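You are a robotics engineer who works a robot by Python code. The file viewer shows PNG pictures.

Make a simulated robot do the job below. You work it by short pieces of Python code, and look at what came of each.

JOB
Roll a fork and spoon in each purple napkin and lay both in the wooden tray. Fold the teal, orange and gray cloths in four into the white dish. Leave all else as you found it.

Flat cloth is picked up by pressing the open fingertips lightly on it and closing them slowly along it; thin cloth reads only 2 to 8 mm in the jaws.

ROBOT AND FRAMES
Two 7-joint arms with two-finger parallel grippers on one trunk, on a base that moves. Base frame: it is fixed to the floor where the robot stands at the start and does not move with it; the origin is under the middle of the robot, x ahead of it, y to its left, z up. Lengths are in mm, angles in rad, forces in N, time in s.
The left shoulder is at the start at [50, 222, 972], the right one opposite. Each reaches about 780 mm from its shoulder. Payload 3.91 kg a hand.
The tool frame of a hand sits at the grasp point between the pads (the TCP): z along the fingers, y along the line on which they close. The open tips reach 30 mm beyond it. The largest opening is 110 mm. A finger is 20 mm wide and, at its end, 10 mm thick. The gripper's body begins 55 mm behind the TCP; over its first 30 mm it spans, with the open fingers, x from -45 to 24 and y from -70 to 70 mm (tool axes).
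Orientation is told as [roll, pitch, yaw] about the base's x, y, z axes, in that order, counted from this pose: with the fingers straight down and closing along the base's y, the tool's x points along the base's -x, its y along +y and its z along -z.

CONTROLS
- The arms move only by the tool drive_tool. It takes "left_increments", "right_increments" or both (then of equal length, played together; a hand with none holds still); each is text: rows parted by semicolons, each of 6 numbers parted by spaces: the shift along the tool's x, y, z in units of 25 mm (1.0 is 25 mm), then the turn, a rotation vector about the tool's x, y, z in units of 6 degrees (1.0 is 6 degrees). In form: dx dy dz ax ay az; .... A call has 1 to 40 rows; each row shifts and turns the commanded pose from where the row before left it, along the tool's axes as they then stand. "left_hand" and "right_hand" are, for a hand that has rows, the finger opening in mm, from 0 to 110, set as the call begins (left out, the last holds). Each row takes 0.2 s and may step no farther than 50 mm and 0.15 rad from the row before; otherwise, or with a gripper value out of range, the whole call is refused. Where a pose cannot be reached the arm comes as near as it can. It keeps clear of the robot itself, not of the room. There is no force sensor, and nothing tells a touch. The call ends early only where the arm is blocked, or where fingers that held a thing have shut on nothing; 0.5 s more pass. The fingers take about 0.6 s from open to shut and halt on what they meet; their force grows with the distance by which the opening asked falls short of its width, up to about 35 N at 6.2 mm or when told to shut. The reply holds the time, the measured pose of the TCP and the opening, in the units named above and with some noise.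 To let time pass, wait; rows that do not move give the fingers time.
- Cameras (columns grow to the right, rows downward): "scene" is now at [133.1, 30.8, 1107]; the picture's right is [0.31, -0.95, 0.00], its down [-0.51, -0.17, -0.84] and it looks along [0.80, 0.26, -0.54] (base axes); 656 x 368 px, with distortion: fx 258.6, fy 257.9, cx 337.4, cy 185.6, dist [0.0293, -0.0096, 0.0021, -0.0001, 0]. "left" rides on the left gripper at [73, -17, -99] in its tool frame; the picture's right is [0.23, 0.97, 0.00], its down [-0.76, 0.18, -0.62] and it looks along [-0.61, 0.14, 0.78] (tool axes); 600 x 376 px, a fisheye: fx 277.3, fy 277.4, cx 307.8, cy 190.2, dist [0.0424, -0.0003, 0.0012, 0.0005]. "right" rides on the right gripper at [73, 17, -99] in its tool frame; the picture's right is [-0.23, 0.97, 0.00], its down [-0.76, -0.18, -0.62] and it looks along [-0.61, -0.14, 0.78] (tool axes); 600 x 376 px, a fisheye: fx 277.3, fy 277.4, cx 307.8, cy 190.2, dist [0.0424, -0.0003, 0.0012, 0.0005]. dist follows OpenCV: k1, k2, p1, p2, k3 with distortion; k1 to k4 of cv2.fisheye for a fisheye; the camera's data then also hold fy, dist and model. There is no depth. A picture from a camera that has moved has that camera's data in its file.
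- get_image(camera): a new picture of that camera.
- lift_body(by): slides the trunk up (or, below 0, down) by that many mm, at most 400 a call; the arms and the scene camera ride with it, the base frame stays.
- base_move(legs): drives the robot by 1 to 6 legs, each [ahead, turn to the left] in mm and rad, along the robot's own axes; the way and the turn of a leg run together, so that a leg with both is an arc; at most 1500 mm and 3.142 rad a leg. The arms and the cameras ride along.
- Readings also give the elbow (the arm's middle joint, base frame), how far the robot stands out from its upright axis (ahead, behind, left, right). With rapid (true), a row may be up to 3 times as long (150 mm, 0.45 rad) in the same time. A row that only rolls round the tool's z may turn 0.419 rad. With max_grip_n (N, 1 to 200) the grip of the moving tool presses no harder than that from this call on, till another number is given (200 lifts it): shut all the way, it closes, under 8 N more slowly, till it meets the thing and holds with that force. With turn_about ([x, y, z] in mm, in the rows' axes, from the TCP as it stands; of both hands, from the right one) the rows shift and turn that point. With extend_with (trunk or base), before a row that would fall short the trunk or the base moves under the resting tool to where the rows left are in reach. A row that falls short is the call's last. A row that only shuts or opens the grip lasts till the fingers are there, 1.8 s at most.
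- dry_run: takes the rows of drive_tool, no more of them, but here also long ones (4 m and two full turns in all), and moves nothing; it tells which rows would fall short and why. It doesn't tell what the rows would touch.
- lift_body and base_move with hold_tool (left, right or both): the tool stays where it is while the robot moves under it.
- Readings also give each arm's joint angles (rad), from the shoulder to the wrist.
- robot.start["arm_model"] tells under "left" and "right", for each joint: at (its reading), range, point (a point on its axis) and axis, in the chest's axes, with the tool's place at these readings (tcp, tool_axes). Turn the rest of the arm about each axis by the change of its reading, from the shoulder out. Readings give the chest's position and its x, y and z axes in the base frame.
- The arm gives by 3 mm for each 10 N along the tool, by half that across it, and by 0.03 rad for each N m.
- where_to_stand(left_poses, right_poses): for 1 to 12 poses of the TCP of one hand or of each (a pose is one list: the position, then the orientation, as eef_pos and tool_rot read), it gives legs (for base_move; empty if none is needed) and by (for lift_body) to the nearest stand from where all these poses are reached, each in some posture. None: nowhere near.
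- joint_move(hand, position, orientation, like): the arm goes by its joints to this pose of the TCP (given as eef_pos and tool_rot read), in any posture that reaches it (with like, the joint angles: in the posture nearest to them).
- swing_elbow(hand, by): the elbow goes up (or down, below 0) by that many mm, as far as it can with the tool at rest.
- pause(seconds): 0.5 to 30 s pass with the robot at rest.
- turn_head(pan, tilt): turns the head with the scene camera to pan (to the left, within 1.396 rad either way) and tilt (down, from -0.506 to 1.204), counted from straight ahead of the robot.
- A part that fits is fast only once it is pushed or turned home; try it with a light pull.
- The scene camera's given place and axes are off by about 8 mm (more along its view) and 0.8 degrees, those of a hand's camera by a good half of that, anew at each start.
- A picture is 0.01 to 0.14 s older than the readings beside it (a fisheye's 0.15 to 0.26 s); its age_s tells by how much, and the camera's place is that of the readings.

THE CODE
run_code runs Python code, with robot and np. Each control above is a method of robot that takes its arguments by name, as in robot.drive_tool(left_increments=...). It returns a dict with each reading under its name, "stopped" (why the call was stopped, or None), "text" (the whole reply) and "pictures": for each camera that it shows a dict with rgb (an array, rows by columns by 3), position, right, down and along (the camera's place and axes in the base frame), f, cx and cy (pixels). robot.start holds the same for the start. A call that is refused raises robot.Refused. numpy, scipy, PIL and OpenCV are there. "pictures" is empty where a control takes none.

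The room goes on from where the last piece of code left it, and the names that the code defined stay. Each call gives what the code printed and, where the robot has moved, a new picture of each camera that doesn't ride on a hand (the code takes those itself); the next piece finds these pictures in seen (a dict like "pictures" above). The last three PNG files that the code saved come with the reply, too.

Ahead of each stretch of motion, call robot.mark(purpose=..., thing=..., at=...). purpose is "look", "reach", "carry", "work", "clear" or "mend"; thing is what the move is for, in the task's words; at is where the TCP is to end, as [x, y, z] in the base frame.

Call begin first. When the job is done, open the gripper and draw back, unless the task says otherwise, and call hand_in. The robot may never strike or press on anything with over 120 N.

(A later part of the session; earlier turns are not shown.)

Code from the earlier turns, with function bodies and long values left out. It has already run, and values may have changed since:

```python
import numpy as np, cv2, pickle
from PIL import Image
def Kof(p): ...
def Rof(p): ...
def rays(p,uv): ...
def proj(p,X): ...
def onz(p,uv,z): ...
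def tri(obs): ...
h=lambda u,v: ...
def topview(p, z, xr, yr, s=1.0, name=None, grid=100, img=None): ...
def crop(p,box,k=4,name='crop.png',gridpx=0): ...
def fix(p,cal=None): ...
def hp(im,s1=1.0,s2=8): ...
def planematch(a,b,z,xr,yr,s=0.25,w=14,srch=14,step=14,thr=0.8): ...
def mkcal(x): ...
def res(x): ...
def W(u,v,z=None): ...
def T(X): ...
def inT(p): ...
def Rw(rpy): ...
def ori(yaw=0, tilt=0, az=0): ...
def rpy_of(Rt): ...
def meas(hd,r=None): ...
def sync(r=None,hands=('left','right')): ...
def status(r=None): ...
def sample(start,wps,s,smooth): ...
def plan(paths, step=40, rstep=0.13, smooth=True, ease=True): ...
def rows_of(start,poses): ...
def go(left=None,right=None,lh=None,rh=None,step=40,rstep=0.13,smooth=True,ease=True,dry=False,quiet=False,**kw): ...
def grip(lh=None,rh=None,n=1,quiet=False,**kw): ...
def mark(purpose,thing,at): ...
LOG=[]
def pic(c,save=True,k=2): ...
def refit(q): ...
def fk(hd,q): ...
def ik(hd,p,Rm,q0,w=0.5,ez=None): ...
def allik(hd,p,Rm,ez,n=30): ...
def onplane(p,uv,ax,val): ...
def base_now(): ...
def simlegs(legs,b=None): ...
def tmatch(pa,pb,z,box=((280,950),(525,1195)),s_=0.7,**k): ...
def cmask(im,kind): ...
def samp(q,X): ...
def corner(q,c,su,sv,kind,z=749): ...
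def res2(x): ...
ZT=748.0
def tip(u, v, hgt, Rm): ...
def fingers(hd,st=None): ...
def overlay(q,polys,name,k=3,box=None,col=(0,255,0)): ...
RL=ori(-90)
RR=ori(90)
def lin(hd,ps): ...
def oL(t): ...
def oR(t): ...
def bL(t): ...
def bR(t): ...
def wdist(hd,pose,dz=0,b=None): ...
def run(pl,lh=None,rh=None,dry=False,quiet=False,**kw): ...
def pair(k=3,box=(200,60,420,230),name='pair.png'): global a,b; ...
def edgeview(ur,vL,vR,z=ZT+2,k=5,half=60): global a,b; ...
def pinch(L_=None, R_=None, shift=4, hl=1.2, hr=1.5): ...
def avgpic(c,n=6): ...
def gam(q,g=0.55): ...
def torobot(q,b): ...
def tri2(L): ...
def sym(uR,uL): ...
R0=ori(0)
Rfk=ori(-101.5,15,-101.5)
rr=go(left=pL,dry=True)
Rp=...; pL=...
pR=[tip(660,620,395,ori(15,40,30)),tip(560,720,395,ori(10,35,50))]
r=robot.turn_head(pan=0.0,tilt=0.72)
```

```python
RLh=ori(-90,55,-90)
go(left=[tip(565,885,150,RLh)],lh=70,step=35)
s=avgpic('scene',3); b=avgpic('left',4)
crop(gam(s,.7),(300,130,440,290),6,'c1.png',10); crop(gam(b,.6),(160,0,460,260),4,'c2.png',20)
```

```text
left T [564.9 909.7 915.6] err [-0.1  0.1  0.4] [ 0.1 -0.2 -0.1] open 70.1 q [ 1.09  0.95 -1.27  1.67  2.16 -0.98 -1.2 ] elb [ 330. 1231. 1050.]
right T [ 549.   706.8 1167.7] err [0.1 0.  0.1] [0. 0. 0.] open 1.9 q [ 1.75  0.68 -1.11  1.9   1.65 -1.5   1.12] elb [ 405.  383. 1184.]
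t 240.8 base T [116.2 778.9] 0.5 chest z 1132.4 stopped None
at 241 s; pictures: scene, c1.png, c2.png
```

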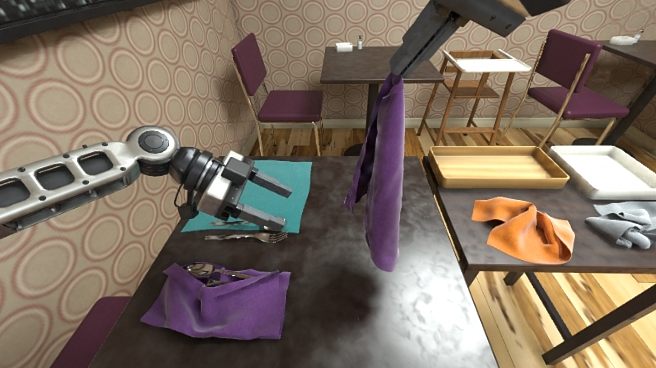

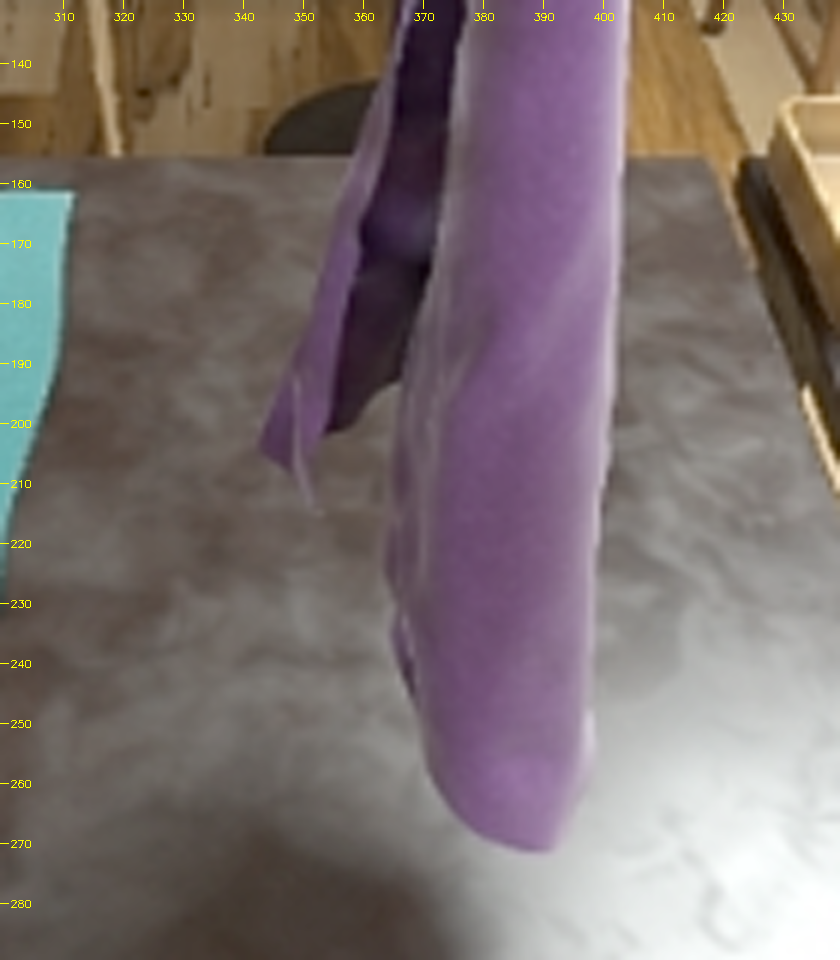

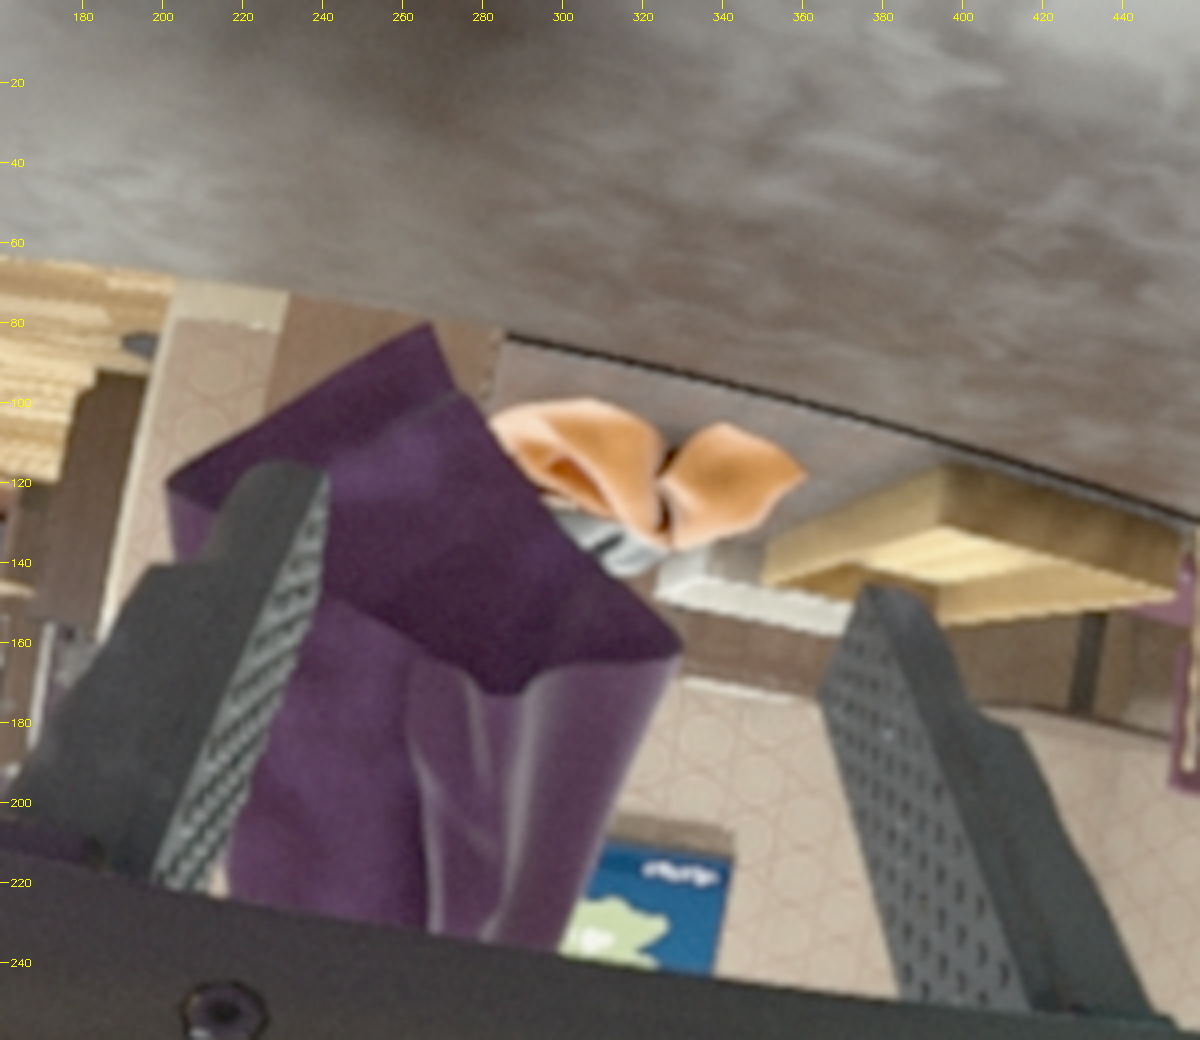

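```python
for us,ub in(((352.5,215),(239,149)),((343,204),(285,173)),((354,202),(330,162)),((348,208),(262,163)),((391,271),(201,120))):
    print(us,ub,tri([(s,us),(b,ub)]))
```

```text
(352.5, 215) (239, 149) (array([526.3, 765.7, 908.5]), [11.4, 11.4])
(343, 204) (285, 173) (array([563.3, 780.2, 914.7]), [1.1, 1.1])
(354, 202) (330, 162) (array([601.3, 759.5, 891. ]), [8.0, 8.0])
(348, 208) (262, 163) (array([545.7, 771.8, 913.8]), [5.3, 5.3])
(391, 271) (201, 120) (array([458.4, 704.7, 871.1]), [0.1, 0.1])
at 241 s; pictures: none, as the robot has not moved
```

```python
go(left=[tip(556,800,190,RLh),tip(555,760,174,RLh)],lh=56,step=[35,18],quiet=True)
pair(2,(130,0,460,250),'pair0.png')
grip(lh=0,max_grip_n=15)
s=pic('scene'); b=pic('left')
```

```text
left T [555.1 784.3 939.4] err [ 0.1 -0.3  0.2] [ 0.1 -0.  -0. ] open 2.2 q [ 1.23  0.7  -1.4   1.75  1.94 -0.8  -0.81] elb [ 389. 1176. 1054.]
right T [ 548.9  706.8 1167.7] err [0.  0.  0.1] [ 0.  -0.1  0. ] open 1.9 q [ 1.77  0.68 -1.13  1.9   1.66 -1.49  1.11] elb [ 403.  382. 1187.]
t 245.9 base T [116.2 778.9] 0.5 chest z 1131.5 stopped None
at 246 s; pictures: scene, pair0.png, scene.png, left.png
```

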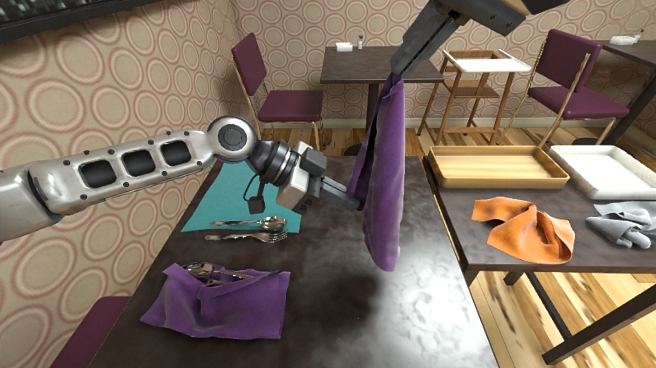

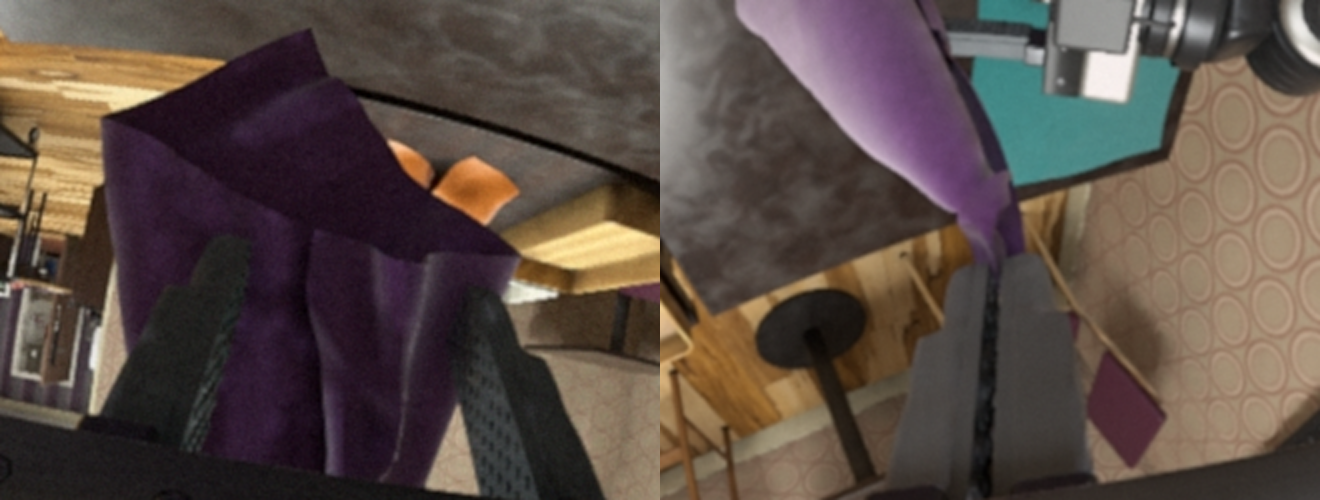

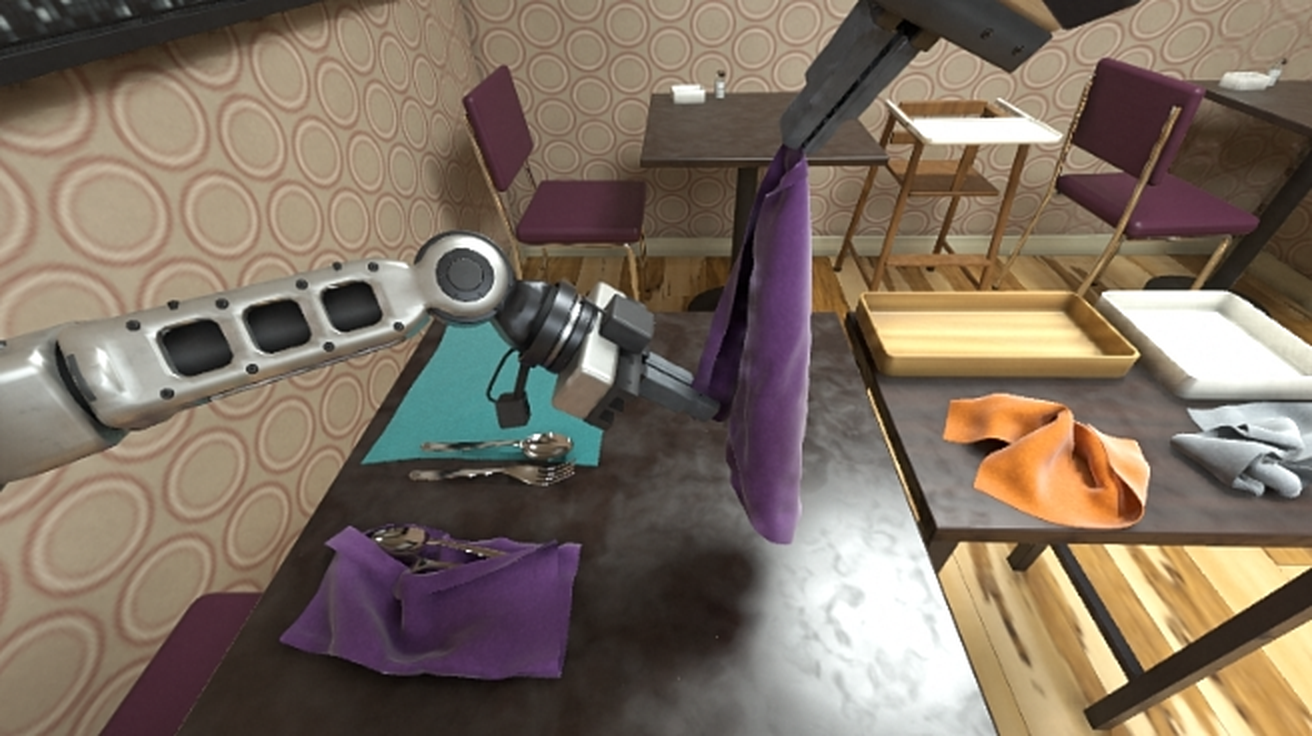

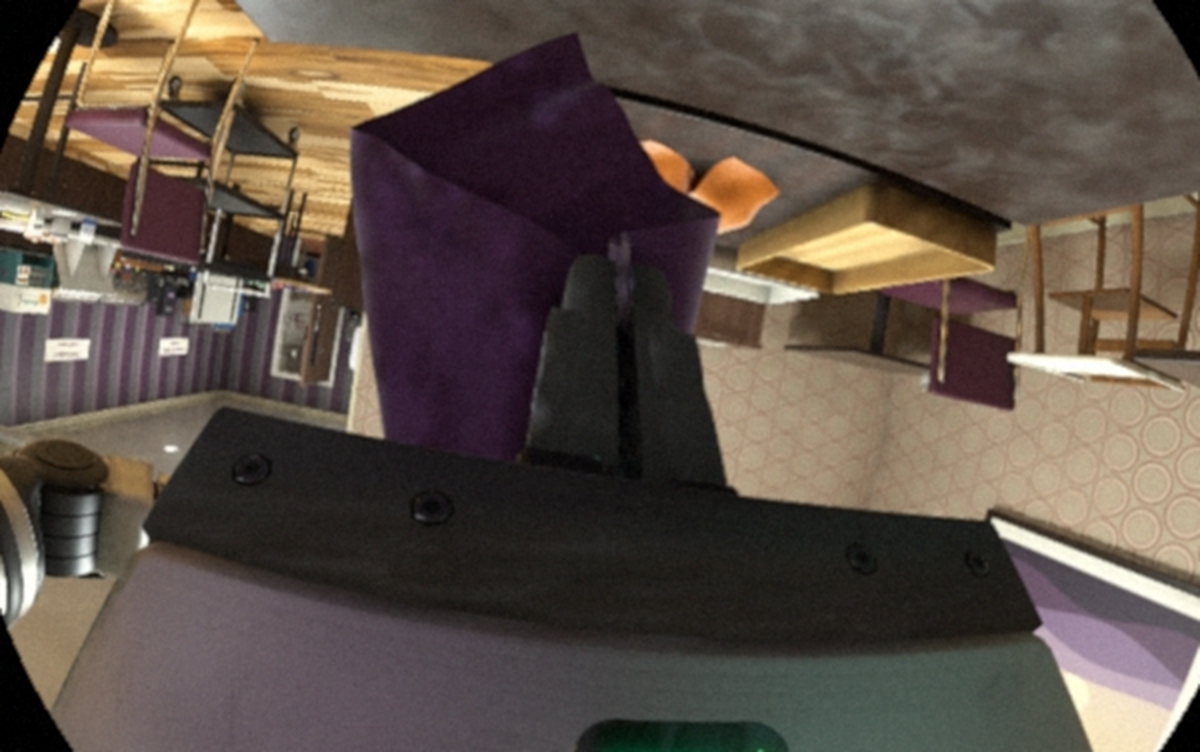

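```python
mark('mend','spread the first napkin',tip(520,585,300,R0)[0])
pL=[tip(545,790,220,ori(-90,50,-90)),tip(520,820,300,ori(-90,35,-90))]
pR=[tip(545,650,370,ori(25,35,60)),tip(520,588,300,ori(45,30,75))]
go(left=pL,right=pR,dry=True); go(left=pL,right=pR,step=25)
s=pic('scene'); pair(1,(0,0,600,376))
```

```text
rows 6 every row is in reach
left T [ 518.5  832.4 1072.4] err [-1.5 -4.8 -0.2] [-0.1 -0.1 -0.2] open 2.6 q [ 1.66  0.76 -1.36  1.9   1.97 -1.24 -0.43] elb [ 389. 1190. 1157.]
right T [ 515.4  578.4 1073.8] err [-0.7  4.9 -0.2] [1.5 0.1 0.6] open 2.1 q [ 1.41  1.13 -1.    2.    1.92 -1.48  0.12] elb [ 309.  293. 1119.]
t 248.5 base T [116.2 778.9] 0.5 chest z 1131.5 stopped None
at 249 s; pictures: scene, scene.png, pair.png
```

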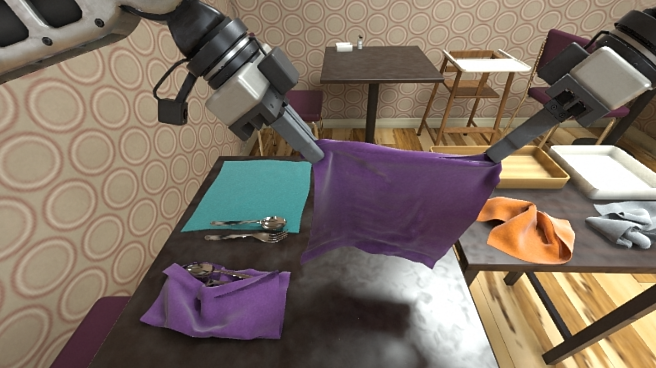

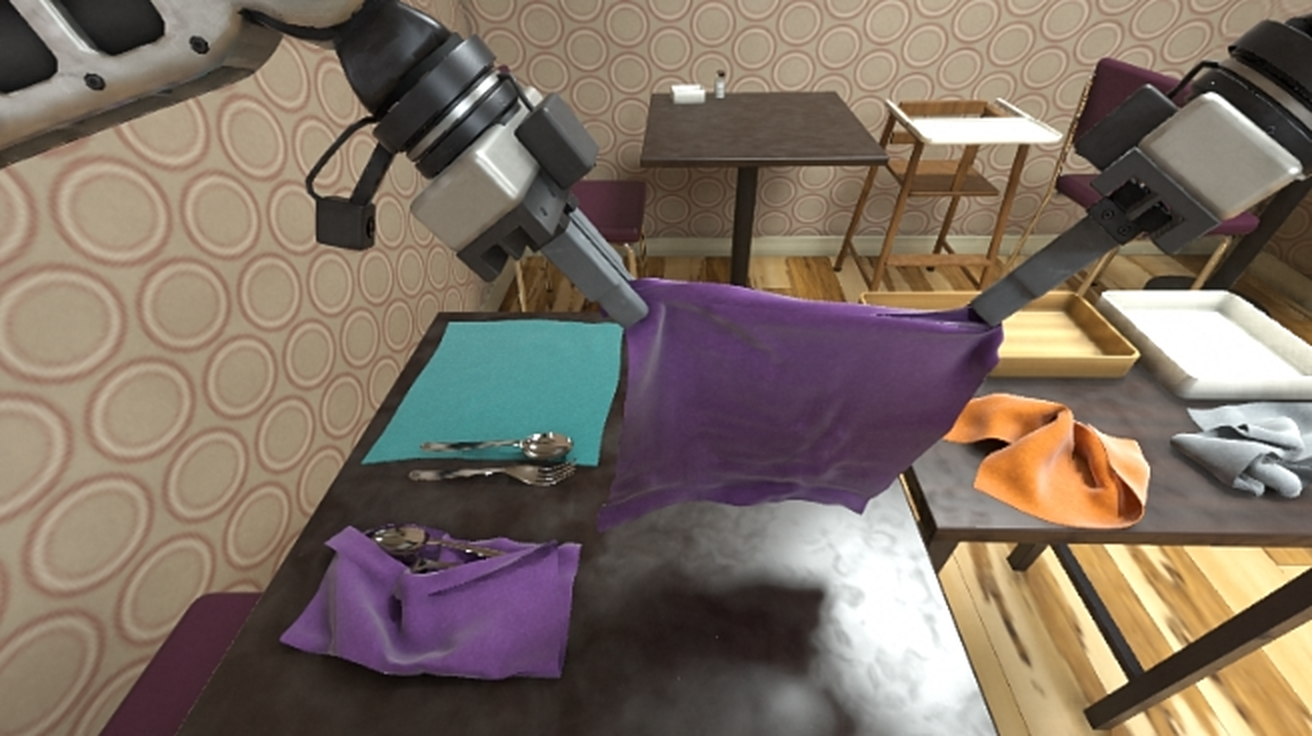

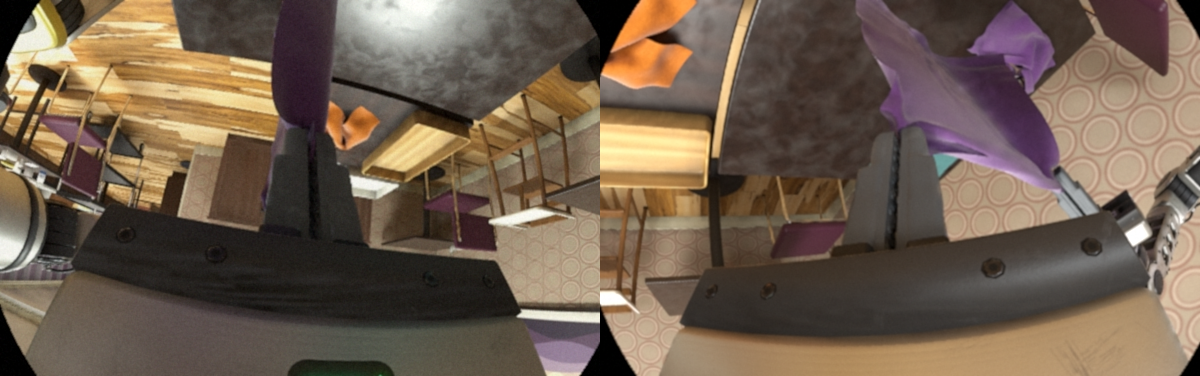

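```python
print(onplane(s,[(300,264),(432,257),(370,252)],0,520).round())
def oRy(yaw,t): return ori(yaw,t,180)
pL=[tip(450,815,285,ori(-90,15,-120)),tip(350,815,275,bL(20))]
pR=[tip(450,593,285,ori(45,14,120)),tip(350,590,275,oRy(45,22))]
go(left=pL,right=pR,dry=True); go(left=pL,right=pR,step=25)
s=pic('scene',save=False); pair(1,(0,0,600,376))
```

```text
[[520. 865. 786.]
 [520. 613. 815.]
 [520. 730. 829.]]
rows 7 every row is in reach
left T [ 360.7  814.6 1052.2] err [ 0.4 -0.4  1. ] [ 0.1 -0.6  0.1] open 2.4 q [ 1.85  0.42 -1.49  2.06  2.23 -1.59  0.1 ] elb [ 430. 1102. 1212.]
right T [ 361.1  590.5 1050.9] err [-0.1  0.5  0.1] [0.8 0.  0.4] open 1.9 q [ 1.64  0.96 -1.26  2.26  2.23 -1.88  0.66] elb [ 352.  323. 1150.]
t 253.2 base T [116.2 778.9] 0.5 chest z 1131.7 stopped None
at 253 s; pictures: scene, pair.png
```

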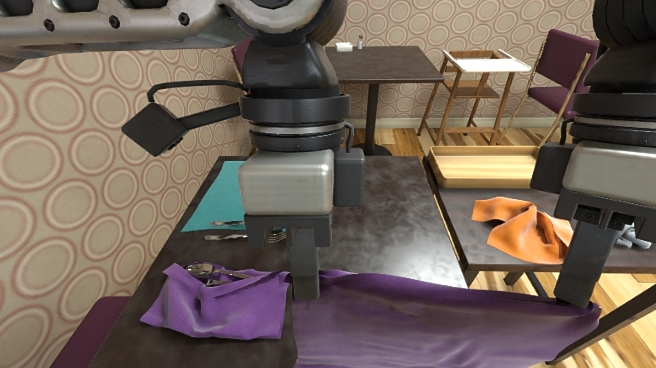

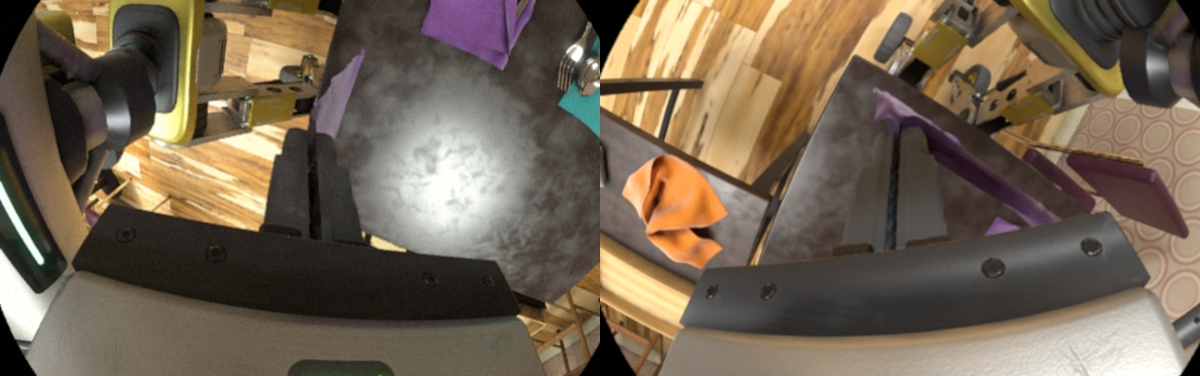

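```python
pL=[tip(358,815,232,bL(20)),tip(440,815,160,bL(20)),tip(530,815,75,bL(14)),tip(592,815,14,bL(4)),tip(597,815,4,RL)]
pR=[tip(358,590,232,oRy(45,22)),tip(440,590,160,oRy(42,20)),tip(530,590,75,oRy(35,14)),tip(592,590,14,oRy(25,4)),tip(597,590,4,ori(22))]
go(left=pL,right=pR,dry=True); go(left=pL,right=pR,step=[18,24,24,20,8])
s=pic('scene',save=False); pair(1,(0,0,600,376))
```

```text
rows 11 every row is in reach
left T [597.  814.1 784.1] err [-0.  -0.9  2.1] [-0.   0.  -0.2] open 2.6 q [ 1.42  0.2  -1.88  1.25  1.53 -1.2  -0.5 ] elb [ 452. 1040. 1080.]
right T [596.8 592.8 783.6] err [-0.2  2.8  1.6] [0.5 0.2 0.3] open 1.9 q [ 1.22  0.64 -1.57  1.46  1.32 -1.33  0.47] elb [ 401.  393. 1046.]
t 259.4 base T [116.2 778.9] 0.5 chest z 1131.4 stopped None
at 259 s; pictures: scene, pair.png
```

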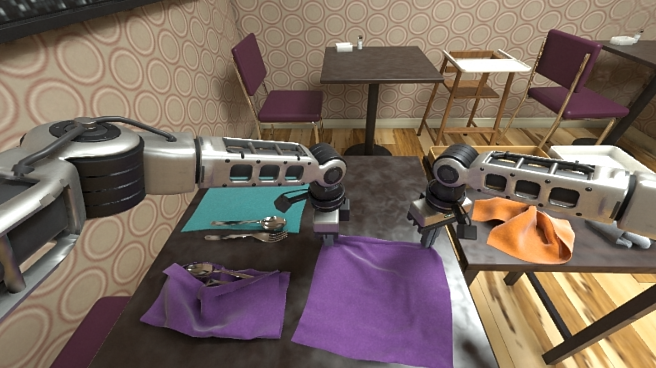

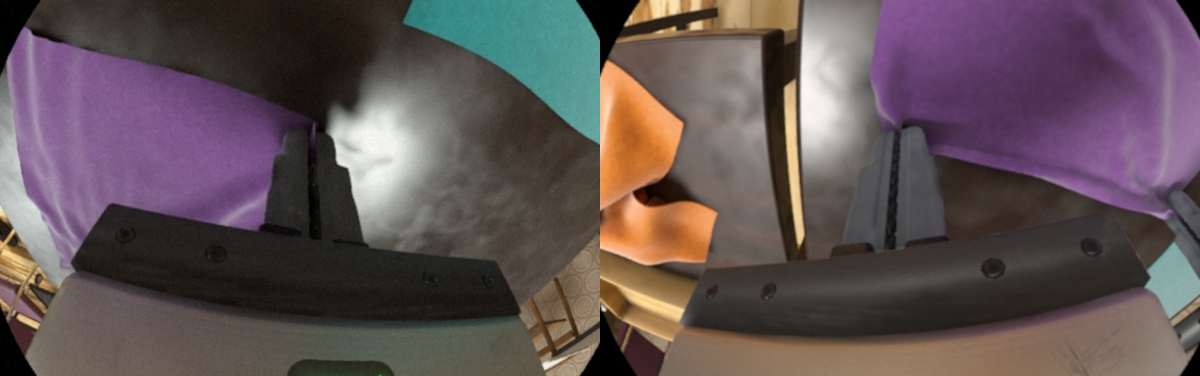

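```python
grip(lh=34,rh=34,quiet=True)
mark('mend','spoon on the left napkin',tip(520,1030,12,RL)[0])
pL=[tip(598,816,45,RL),tip(560,930,85,RL),tip(525,1025,65,RL)]
pR=[tip(598,590,45,ori(25)),tip(590,570,90,ori(55)),tip(560,560,120,ori(90))]
go(left=pL,right=pR,lh=26,rh=26,step=40)
s=pic('scene',save=False); b=avgpic('left',3)
topview(s,ZT+2,(300,660),(530,900),2.5,'top.png',20)
topview(gam(b,.8),ZT+16,(440,580),(900,1120),5,'top1.png',10)
crop(gam(b,.8),(150,0,450,250),4,'c1.png')
```

```text
right err [-0.4  2.3  0.5]
left T [ 525.  1025.4  842.5] err [ 0.   0.4 -0.5] [ 0.   0.  -0.2] open 26.4 q [ 1.6   0.95 -1.95  1.88  1.48 -1.23 -0.64] elb [ 348. 1232. 1131.]
right T [559.9 561.1 898.2] err [-0.1  1.1  0.2] [ 0.5 -0.1  0.2] open 25.9 q [ 1.42  0.87 -1.52  1.79  1.47 -1.52 -0.65] elb [ 372.  341. 1101.]
t 263.0 base T [116.2 778.9] 0.5 chest z 1131.8 stopped None
at 263 s; pictures: scene, top.png, top1.png, c1.png
```

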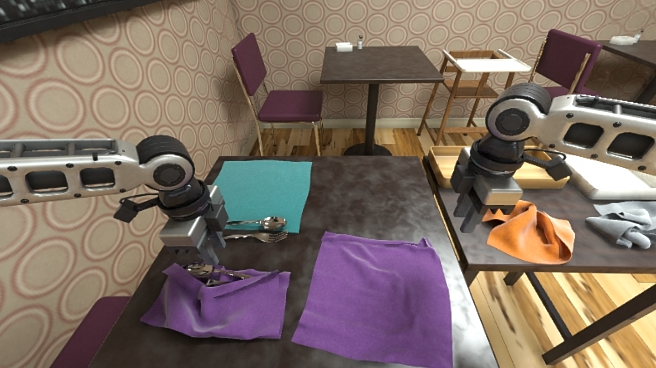

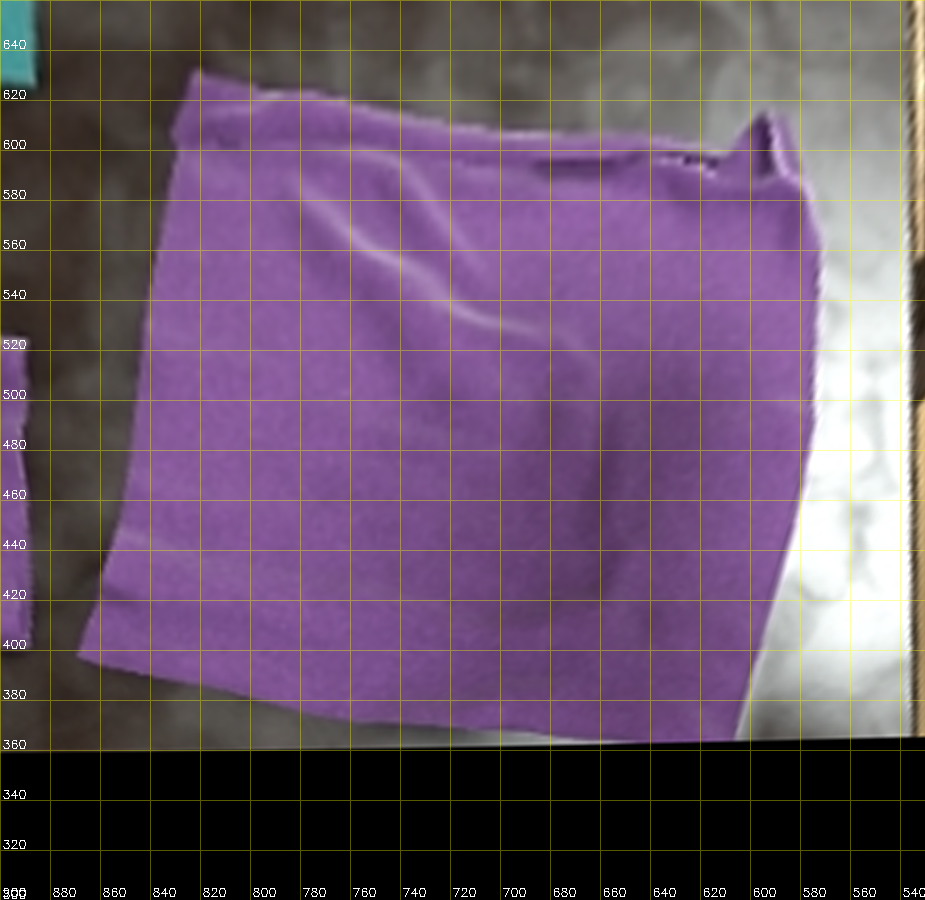

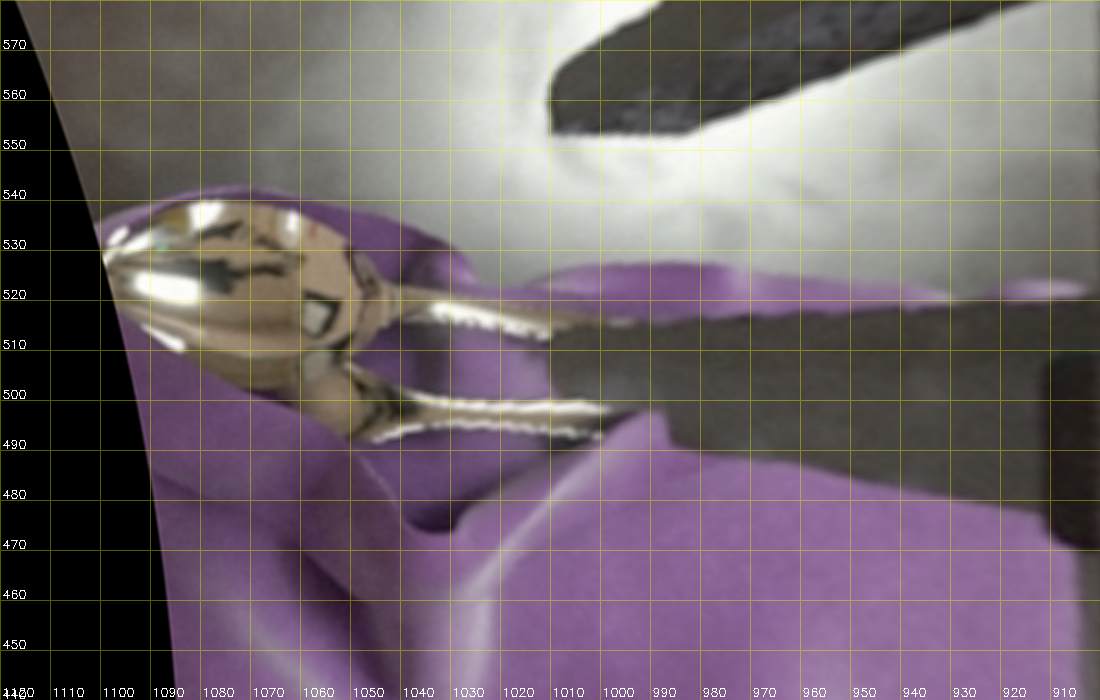

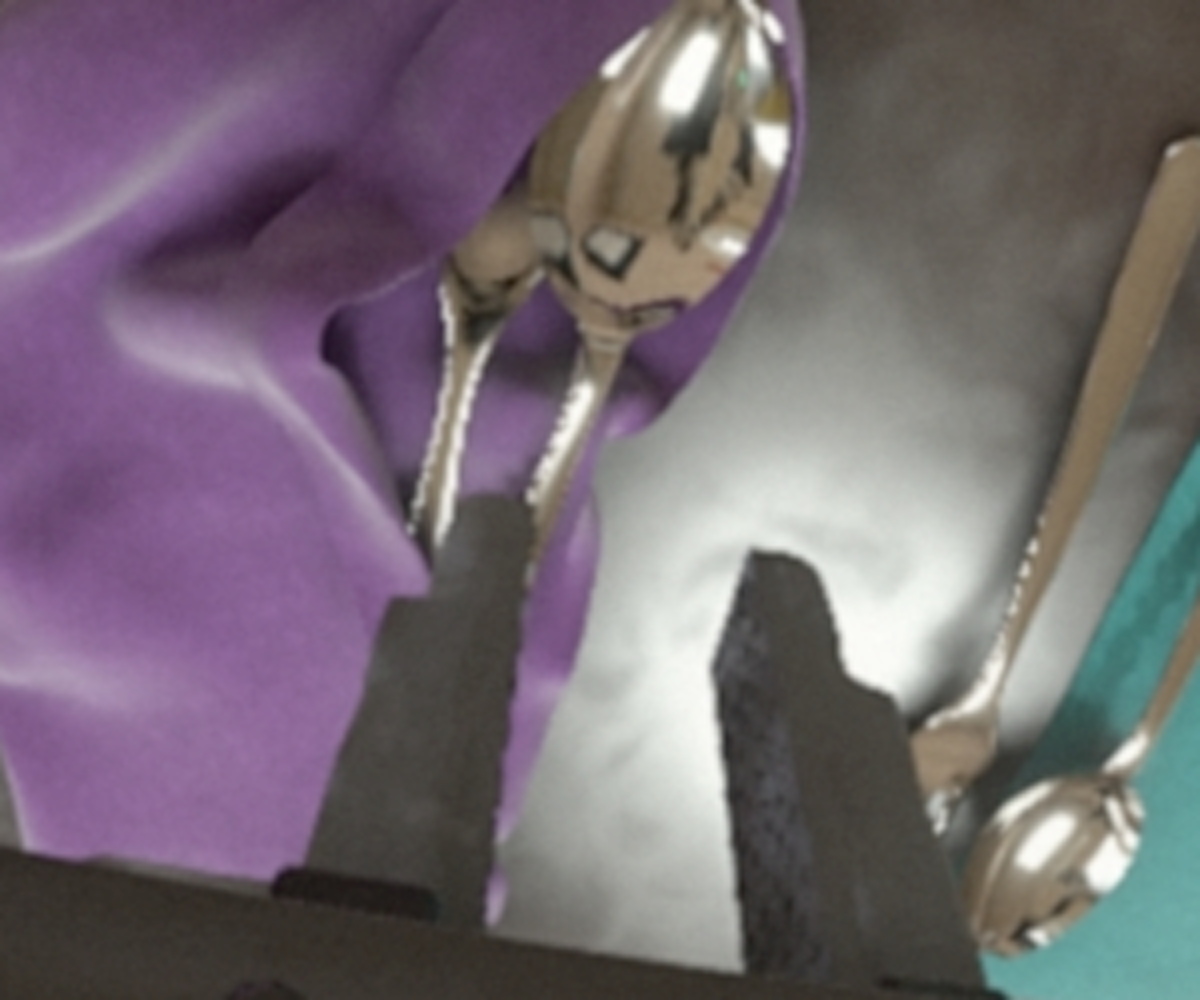

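```python
lp=[inT(fix(p)) for p in LOG if p['cam']=='left' and abs(T(p['position'])[0]-631)<8 and abs(T(p['position'])[1]-1078)<8][0]
print(lp['position'])
for nm,u1,u2 in(('spoon junction',(232,72),(603/4+150,340/4)),('fork shoulder',(193,70),(480/4+150,325/4))):
    print(nm,tri([(lp,h(*u1)),(b,(u2[0]-.375,u2[1]-.375))]))
for z in(12,20):
    pass
Image.fromarray(np.vstack([np.hstack([topview(gam(q,.8),ZT+z,(470,550),(940,1080),4.5,None,10) for q in(lp,b)]) for z in(12,20)])).save('top.png')
```

```text
[ 633.74 1073.43  927.55]
spoon junction (array([ 519.2, 1040.9,  763.3]), [0.4, 0.4])
fork shoulder (array([ 498.9, 1039. ,  758.4]), [0.8, 0.8])
at 263 s; pictures: top.png
```

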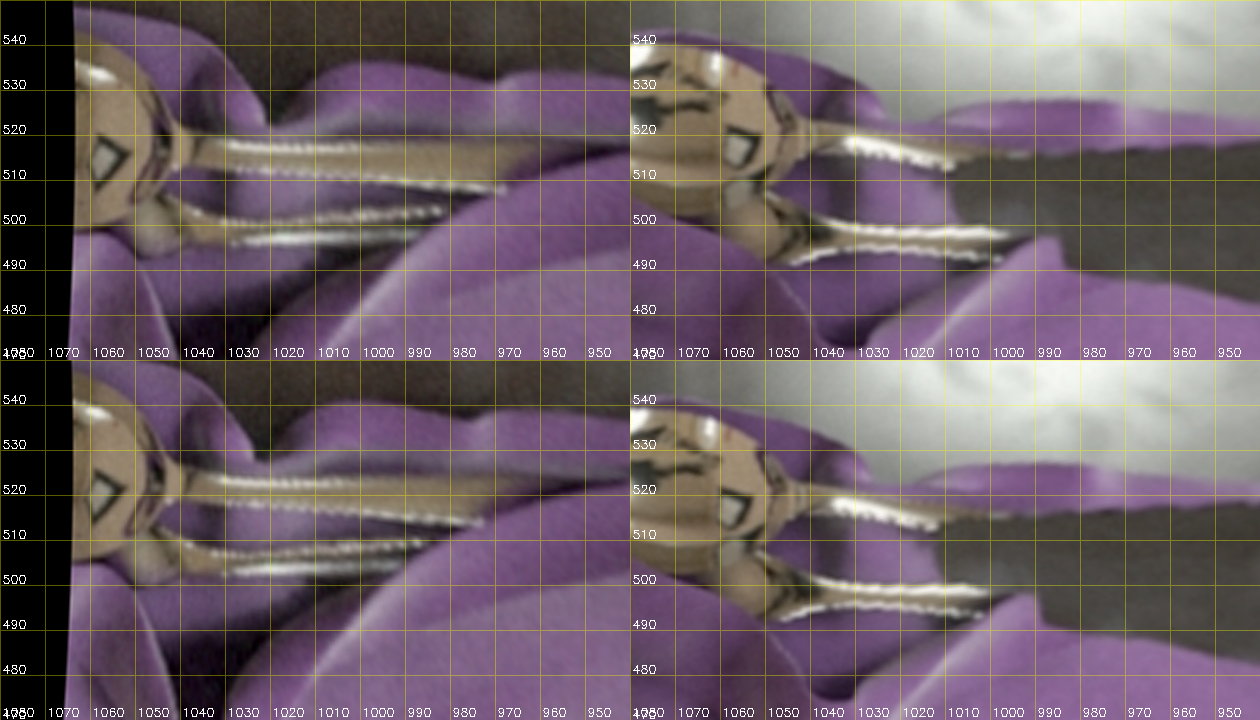

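```python
mark('mend','parked fork',tip(610,1005,3.5,RL)[0])
go(left=[tip(612,1005,45,RL)],step=35,quiet=True)
b=pic('left',save=False); topview(b,ZT+11,(580,690),(900,1080),5,'top.png',10)
```

```text
at 264 s; pictures: scene, top.png
```

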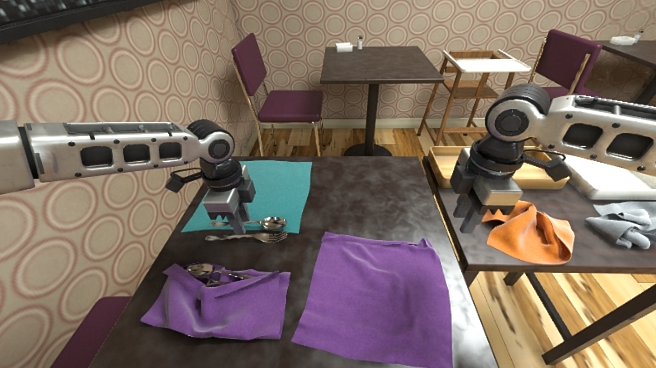

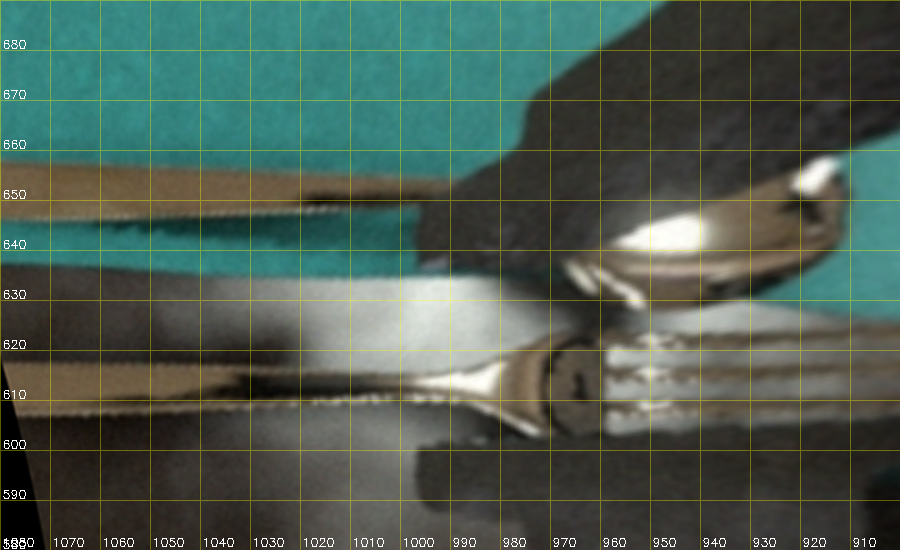

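```python
Rn=ori(-97)
go(left=[tip(612.5,1006,3.5,RL)],step=20,quiet=True); grip(lh=0,max_grip_n=20)
mark('carry','fork onto the flat purple napkin',tip(533,710,6.5,Rn)[0])
pL=[tip(610,1000,45,RL),tip(570,850,70,ori(-94)),tip(534,712,30,Rn),tip(533,710,6.5,Rn)]
rr=go(left=pL,dry=True)
if 'every row' in rr['text']:
    go(left=pL,step=[30,45,40,15],quiet=True); grip(lh=28,quiet=True)
    mark('reach','parked spoon',tip(650,1005,11,RL)[0])
    go(left=[tip(534,712,45,Rn),tip(600,880,75,ori(-93)),tip(649,1004,50,RL)],step=45)
    b=pic('left',save=False); s=pic('scene',save=False)
    topview(b,ZT+18,(600,700),(900,1080),5,'top.png',10); topview(s,ZT+6,(380,660),(530,900),2.5,'top1.png',20)
```

```text
left T [ 613.  1006.   781.3] err [ 0.5  0.  -0.2] [ 0.   0.1 -0.2] open 6.2 q [ 1.43  0.65 -1.91  1.37  1.54 -1.14 -0.84] elb [ 405. 1166. 1092.]
right T [560.  561.1 898.1] err [-0.   1.1  0.1] [0.5 0.  0.1] open 25.9 q [ 1.42  0.87 -1.52  1.79  1.46 -1.52 -0.64] elb [ 372.  341. 1102.]
t 266.7 base T [116.2 778.9] 0.5 chest z 1132.8 stopped None
rows 11 every row is in reach
left T [ 649.5 1004.8  827.2] err [ 0.5  0.8 -0.8] [-0.2  0.2 -0.2] open 28.3 q [ 1.49  0.6  -1.84  1.23  1.62 -1.25 -0.94] elb [ 417. 1150. 1106.]
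right T [560.  561.3 898. ] err [0.  1.3 0. ] [0.5 0.  0.1] open 25.9 q [ 1.42  0.87 -1.52  1.79  1.47 -1.52 -0.64] elb [ 372.  341. 1101.]
t 273.1 base T [116.2 778.9] 0.5 chest z 1130.9 stopped None
at 273 s; pictures: scene, top.png, top1.png
```

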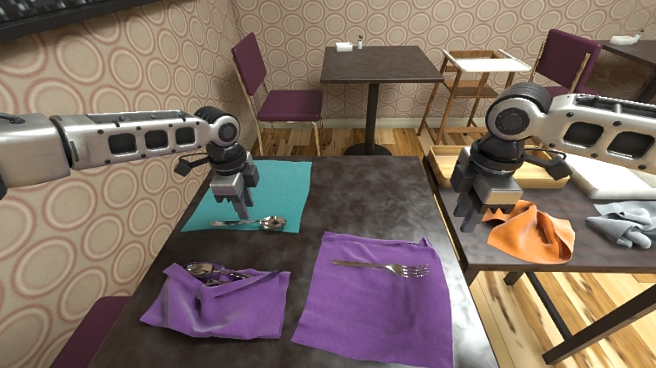

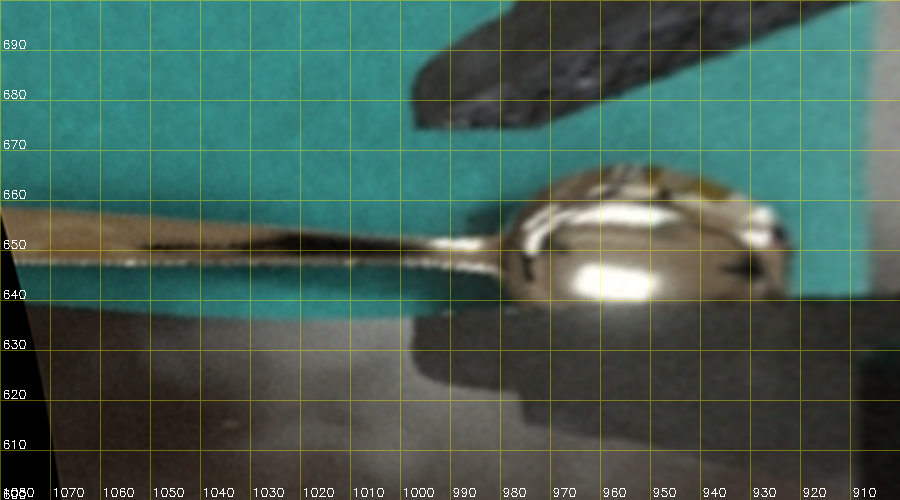

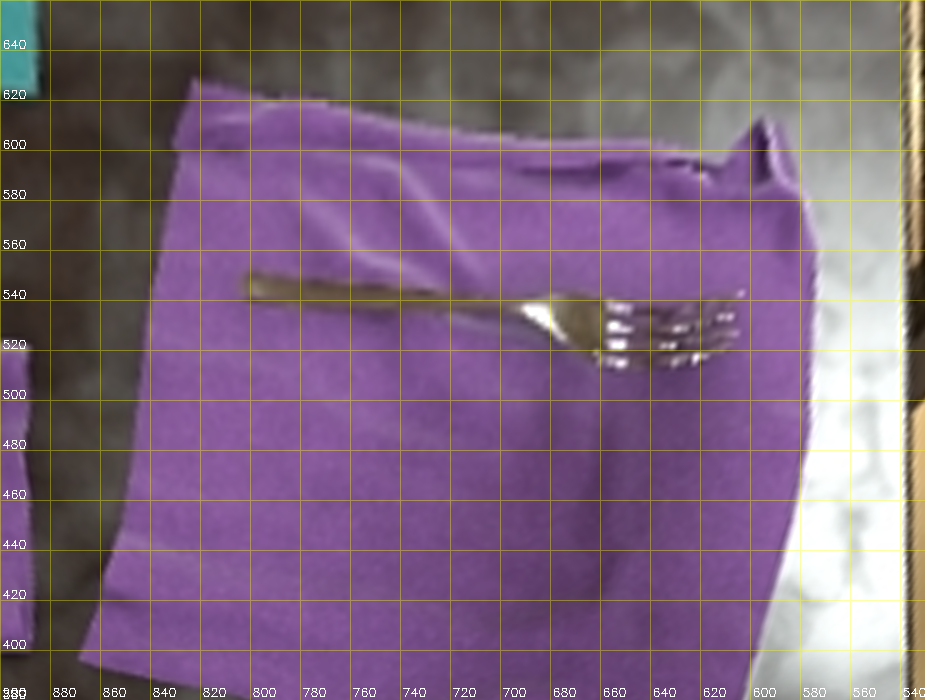

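```python
Rq=ori(-92)
go(left=[tip(650,1007,11,Rq)],step=20,quiet=True); grip(lh=0,max_grip_n=20)
mark('carry','spoon onto the fork',tip(534,714,16,Rn)[0])
go(left=[tip(647,1002,50,Rq),tip(590,850,75,ori(-95)),tip(535,716,45,Rn),tip(534,714,28,Rn),tip(534,714,16,Rn)],step=[30,45,40,20,12],quiet=True); grip(lh=28,quiet=True)
mark('reach','far edge of the flat purple napkin',tip(606,800,1,Rn)[0])
Rn2=ori(85)
go(left=[tip(535,716,55,Rn),tip(575,790,65,Rn),tip(608,803,25,Rn)],right=[tip(562,560,115,RR),tip(575,570,85,ori(88)),tip(590,612,25,Rn2)],lh=26,rh=26,step=35)
sync(hands=('right',))
edgeview((540,650),803,615)
```

```text
left T [ 650.7 1007.3  788.8] err [ 0.7  0.3 -0.2] [-0.2  0.1 -0.1] open 6.2 q [ 1.42  0.56 -1.87  1.16  1.61 -1.18 -1.01] elb [ 420. 1142. 1088.]
right T [560.  561.4 898. ] err [0.  1.4 0. ] [0.5 0.  0.1] open 25.9 q [ 1.42  0.87 -1.52  1.79  1.47 -1.52 -0.64] elb [ 372.  341. 1103.]
t 275.0 base T [116.2 778.9] 0.5 chest z 1132.8 stopped None
left T [608.4 803.5 802.3] err [ 0.4  0.5 -0.7] [0.1 0.1 0.2] open 25.1 q [ 1.44  0.16 -1.87  1.19  1.57 -1.23 -0.64] elb [ 456. 1028. 1088.]
right T [590.  614.5 803.2] err [-0.   2.5  0.2] [-0.  -0.1  0.1] open 25.9 q [ 1.26  0.62 -1.59  1.53  1.33 -1.37 -0.55] elb [ 408.  399. 1056.]
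t 280.6 base T [116.2 778.9] 0.5 chest z 1132.4 stopped None
at 281 s; pictures: scene, top.png
```

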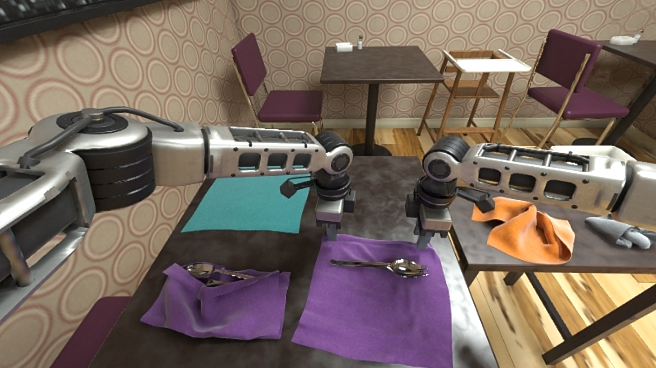

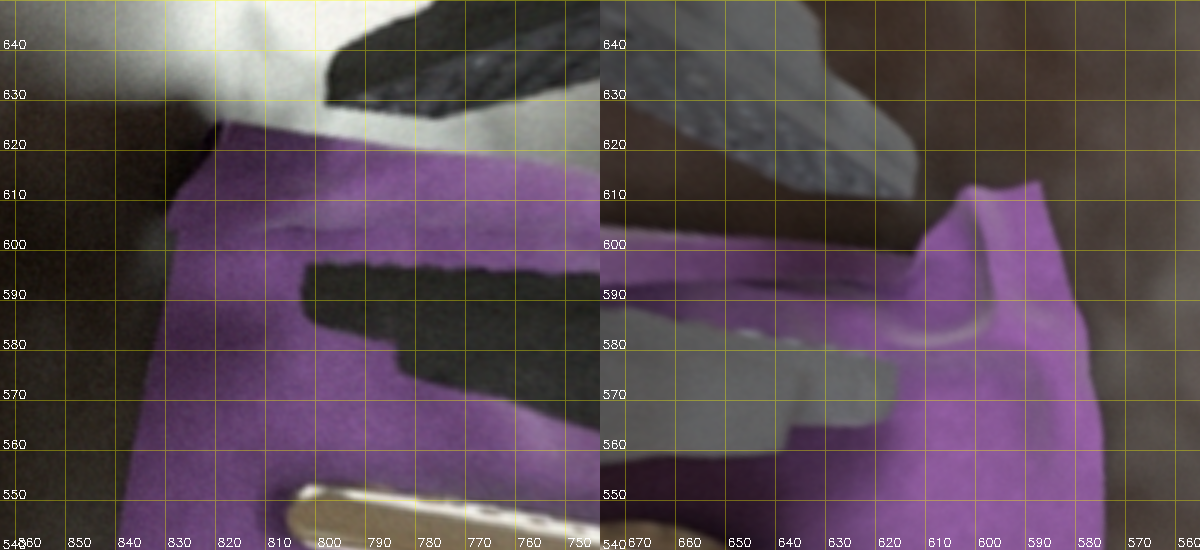

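```python
mark('work','pinch the far edge of the flat napkin',tip(607,803,1,Rn)[0])
go(left=[tip(611,803,22,Rn)],right=[tip(597,599,24,Rn2)],lh=28,rh=34,step=20,quiet=True)
pinch((611,803,Rn,(-0.99,0.12)),(597,599,Rn2,(-1,0.08)),shift=6,hl=2,hr=2)
pair()
```

```text
right err [-0.3  0.   1.2]
left T [605.5 803.2 780.6] err [ 0.4 -0.5  0.6] [ 0.1 -0.   0.1] open 5.1 q [ 1.4   0.15 -1.88  1.17  1.54 -1.2  -0.65] elb [ 454. 1024. 1075.]
right T [591.  599.3 781.2] err [-0.  -0.2  1.2] [ 0.3 -0.1  0.2] open 2.2 q [ 1.24  0.64 -1.61  1.49  1.32 -1.31 -0.59] elb [ 403.  394. 1049.]
t 285.6 base T [116.2 778.9] 0.5 chest z 1132.3 stopped None
at 286 s; pictures: scene, pair.png
```

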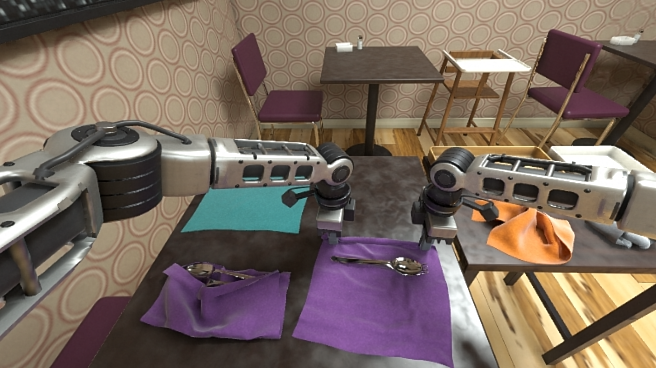

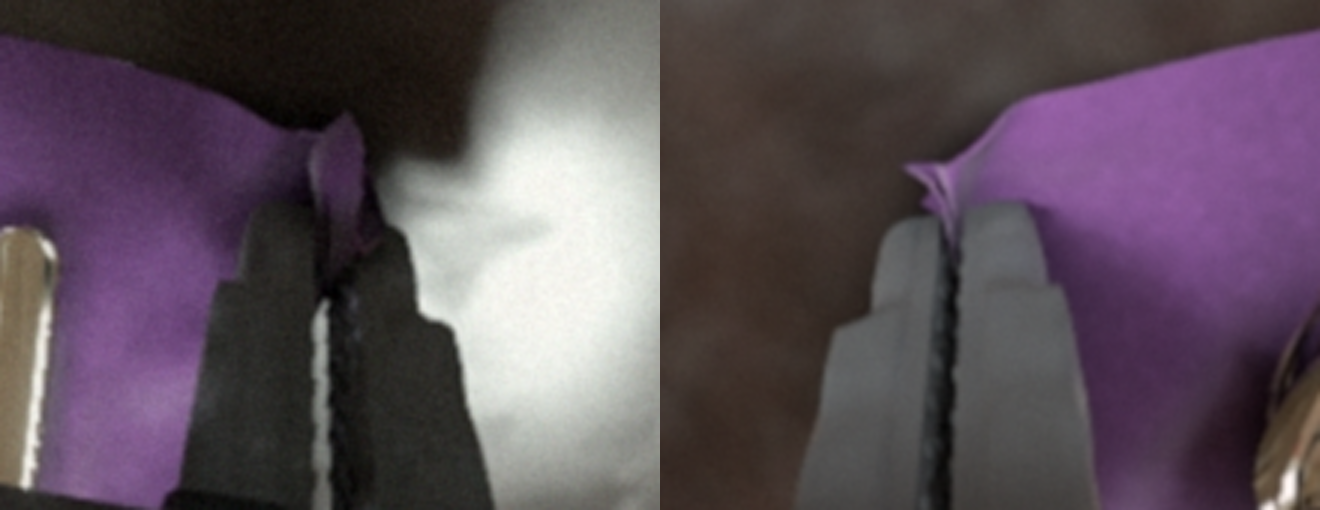

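```python
status()
s=avgpic('scene',3)
topview(s,ZT,(330,700),(540,1190),2,'top.png',50)
```

```text
left T [605.5 803.2 780.6] err [ 0.4 -0.5  0.6] [ 0.1 -0.   0.1] open 5.1 q [ 1.4   0.15 -1.88  1.17  1.54 -1.2  -0.65] elb [ 454. 1024. 1075.]
right T [591.  599.3 781.2] err [-0.  -0.2  1.2] [ 0.3 -0.1  0.2] open 2.2 q [ 1.24  0.64 -1.61  1.49  1.32 -1.31 -0.59] elb [ 403.  394. 1049.]
t 285.6 base T [116.2 778.9] 0.5 chest z 1132.3 stopped None
at 286 s; pictures: top.png
```

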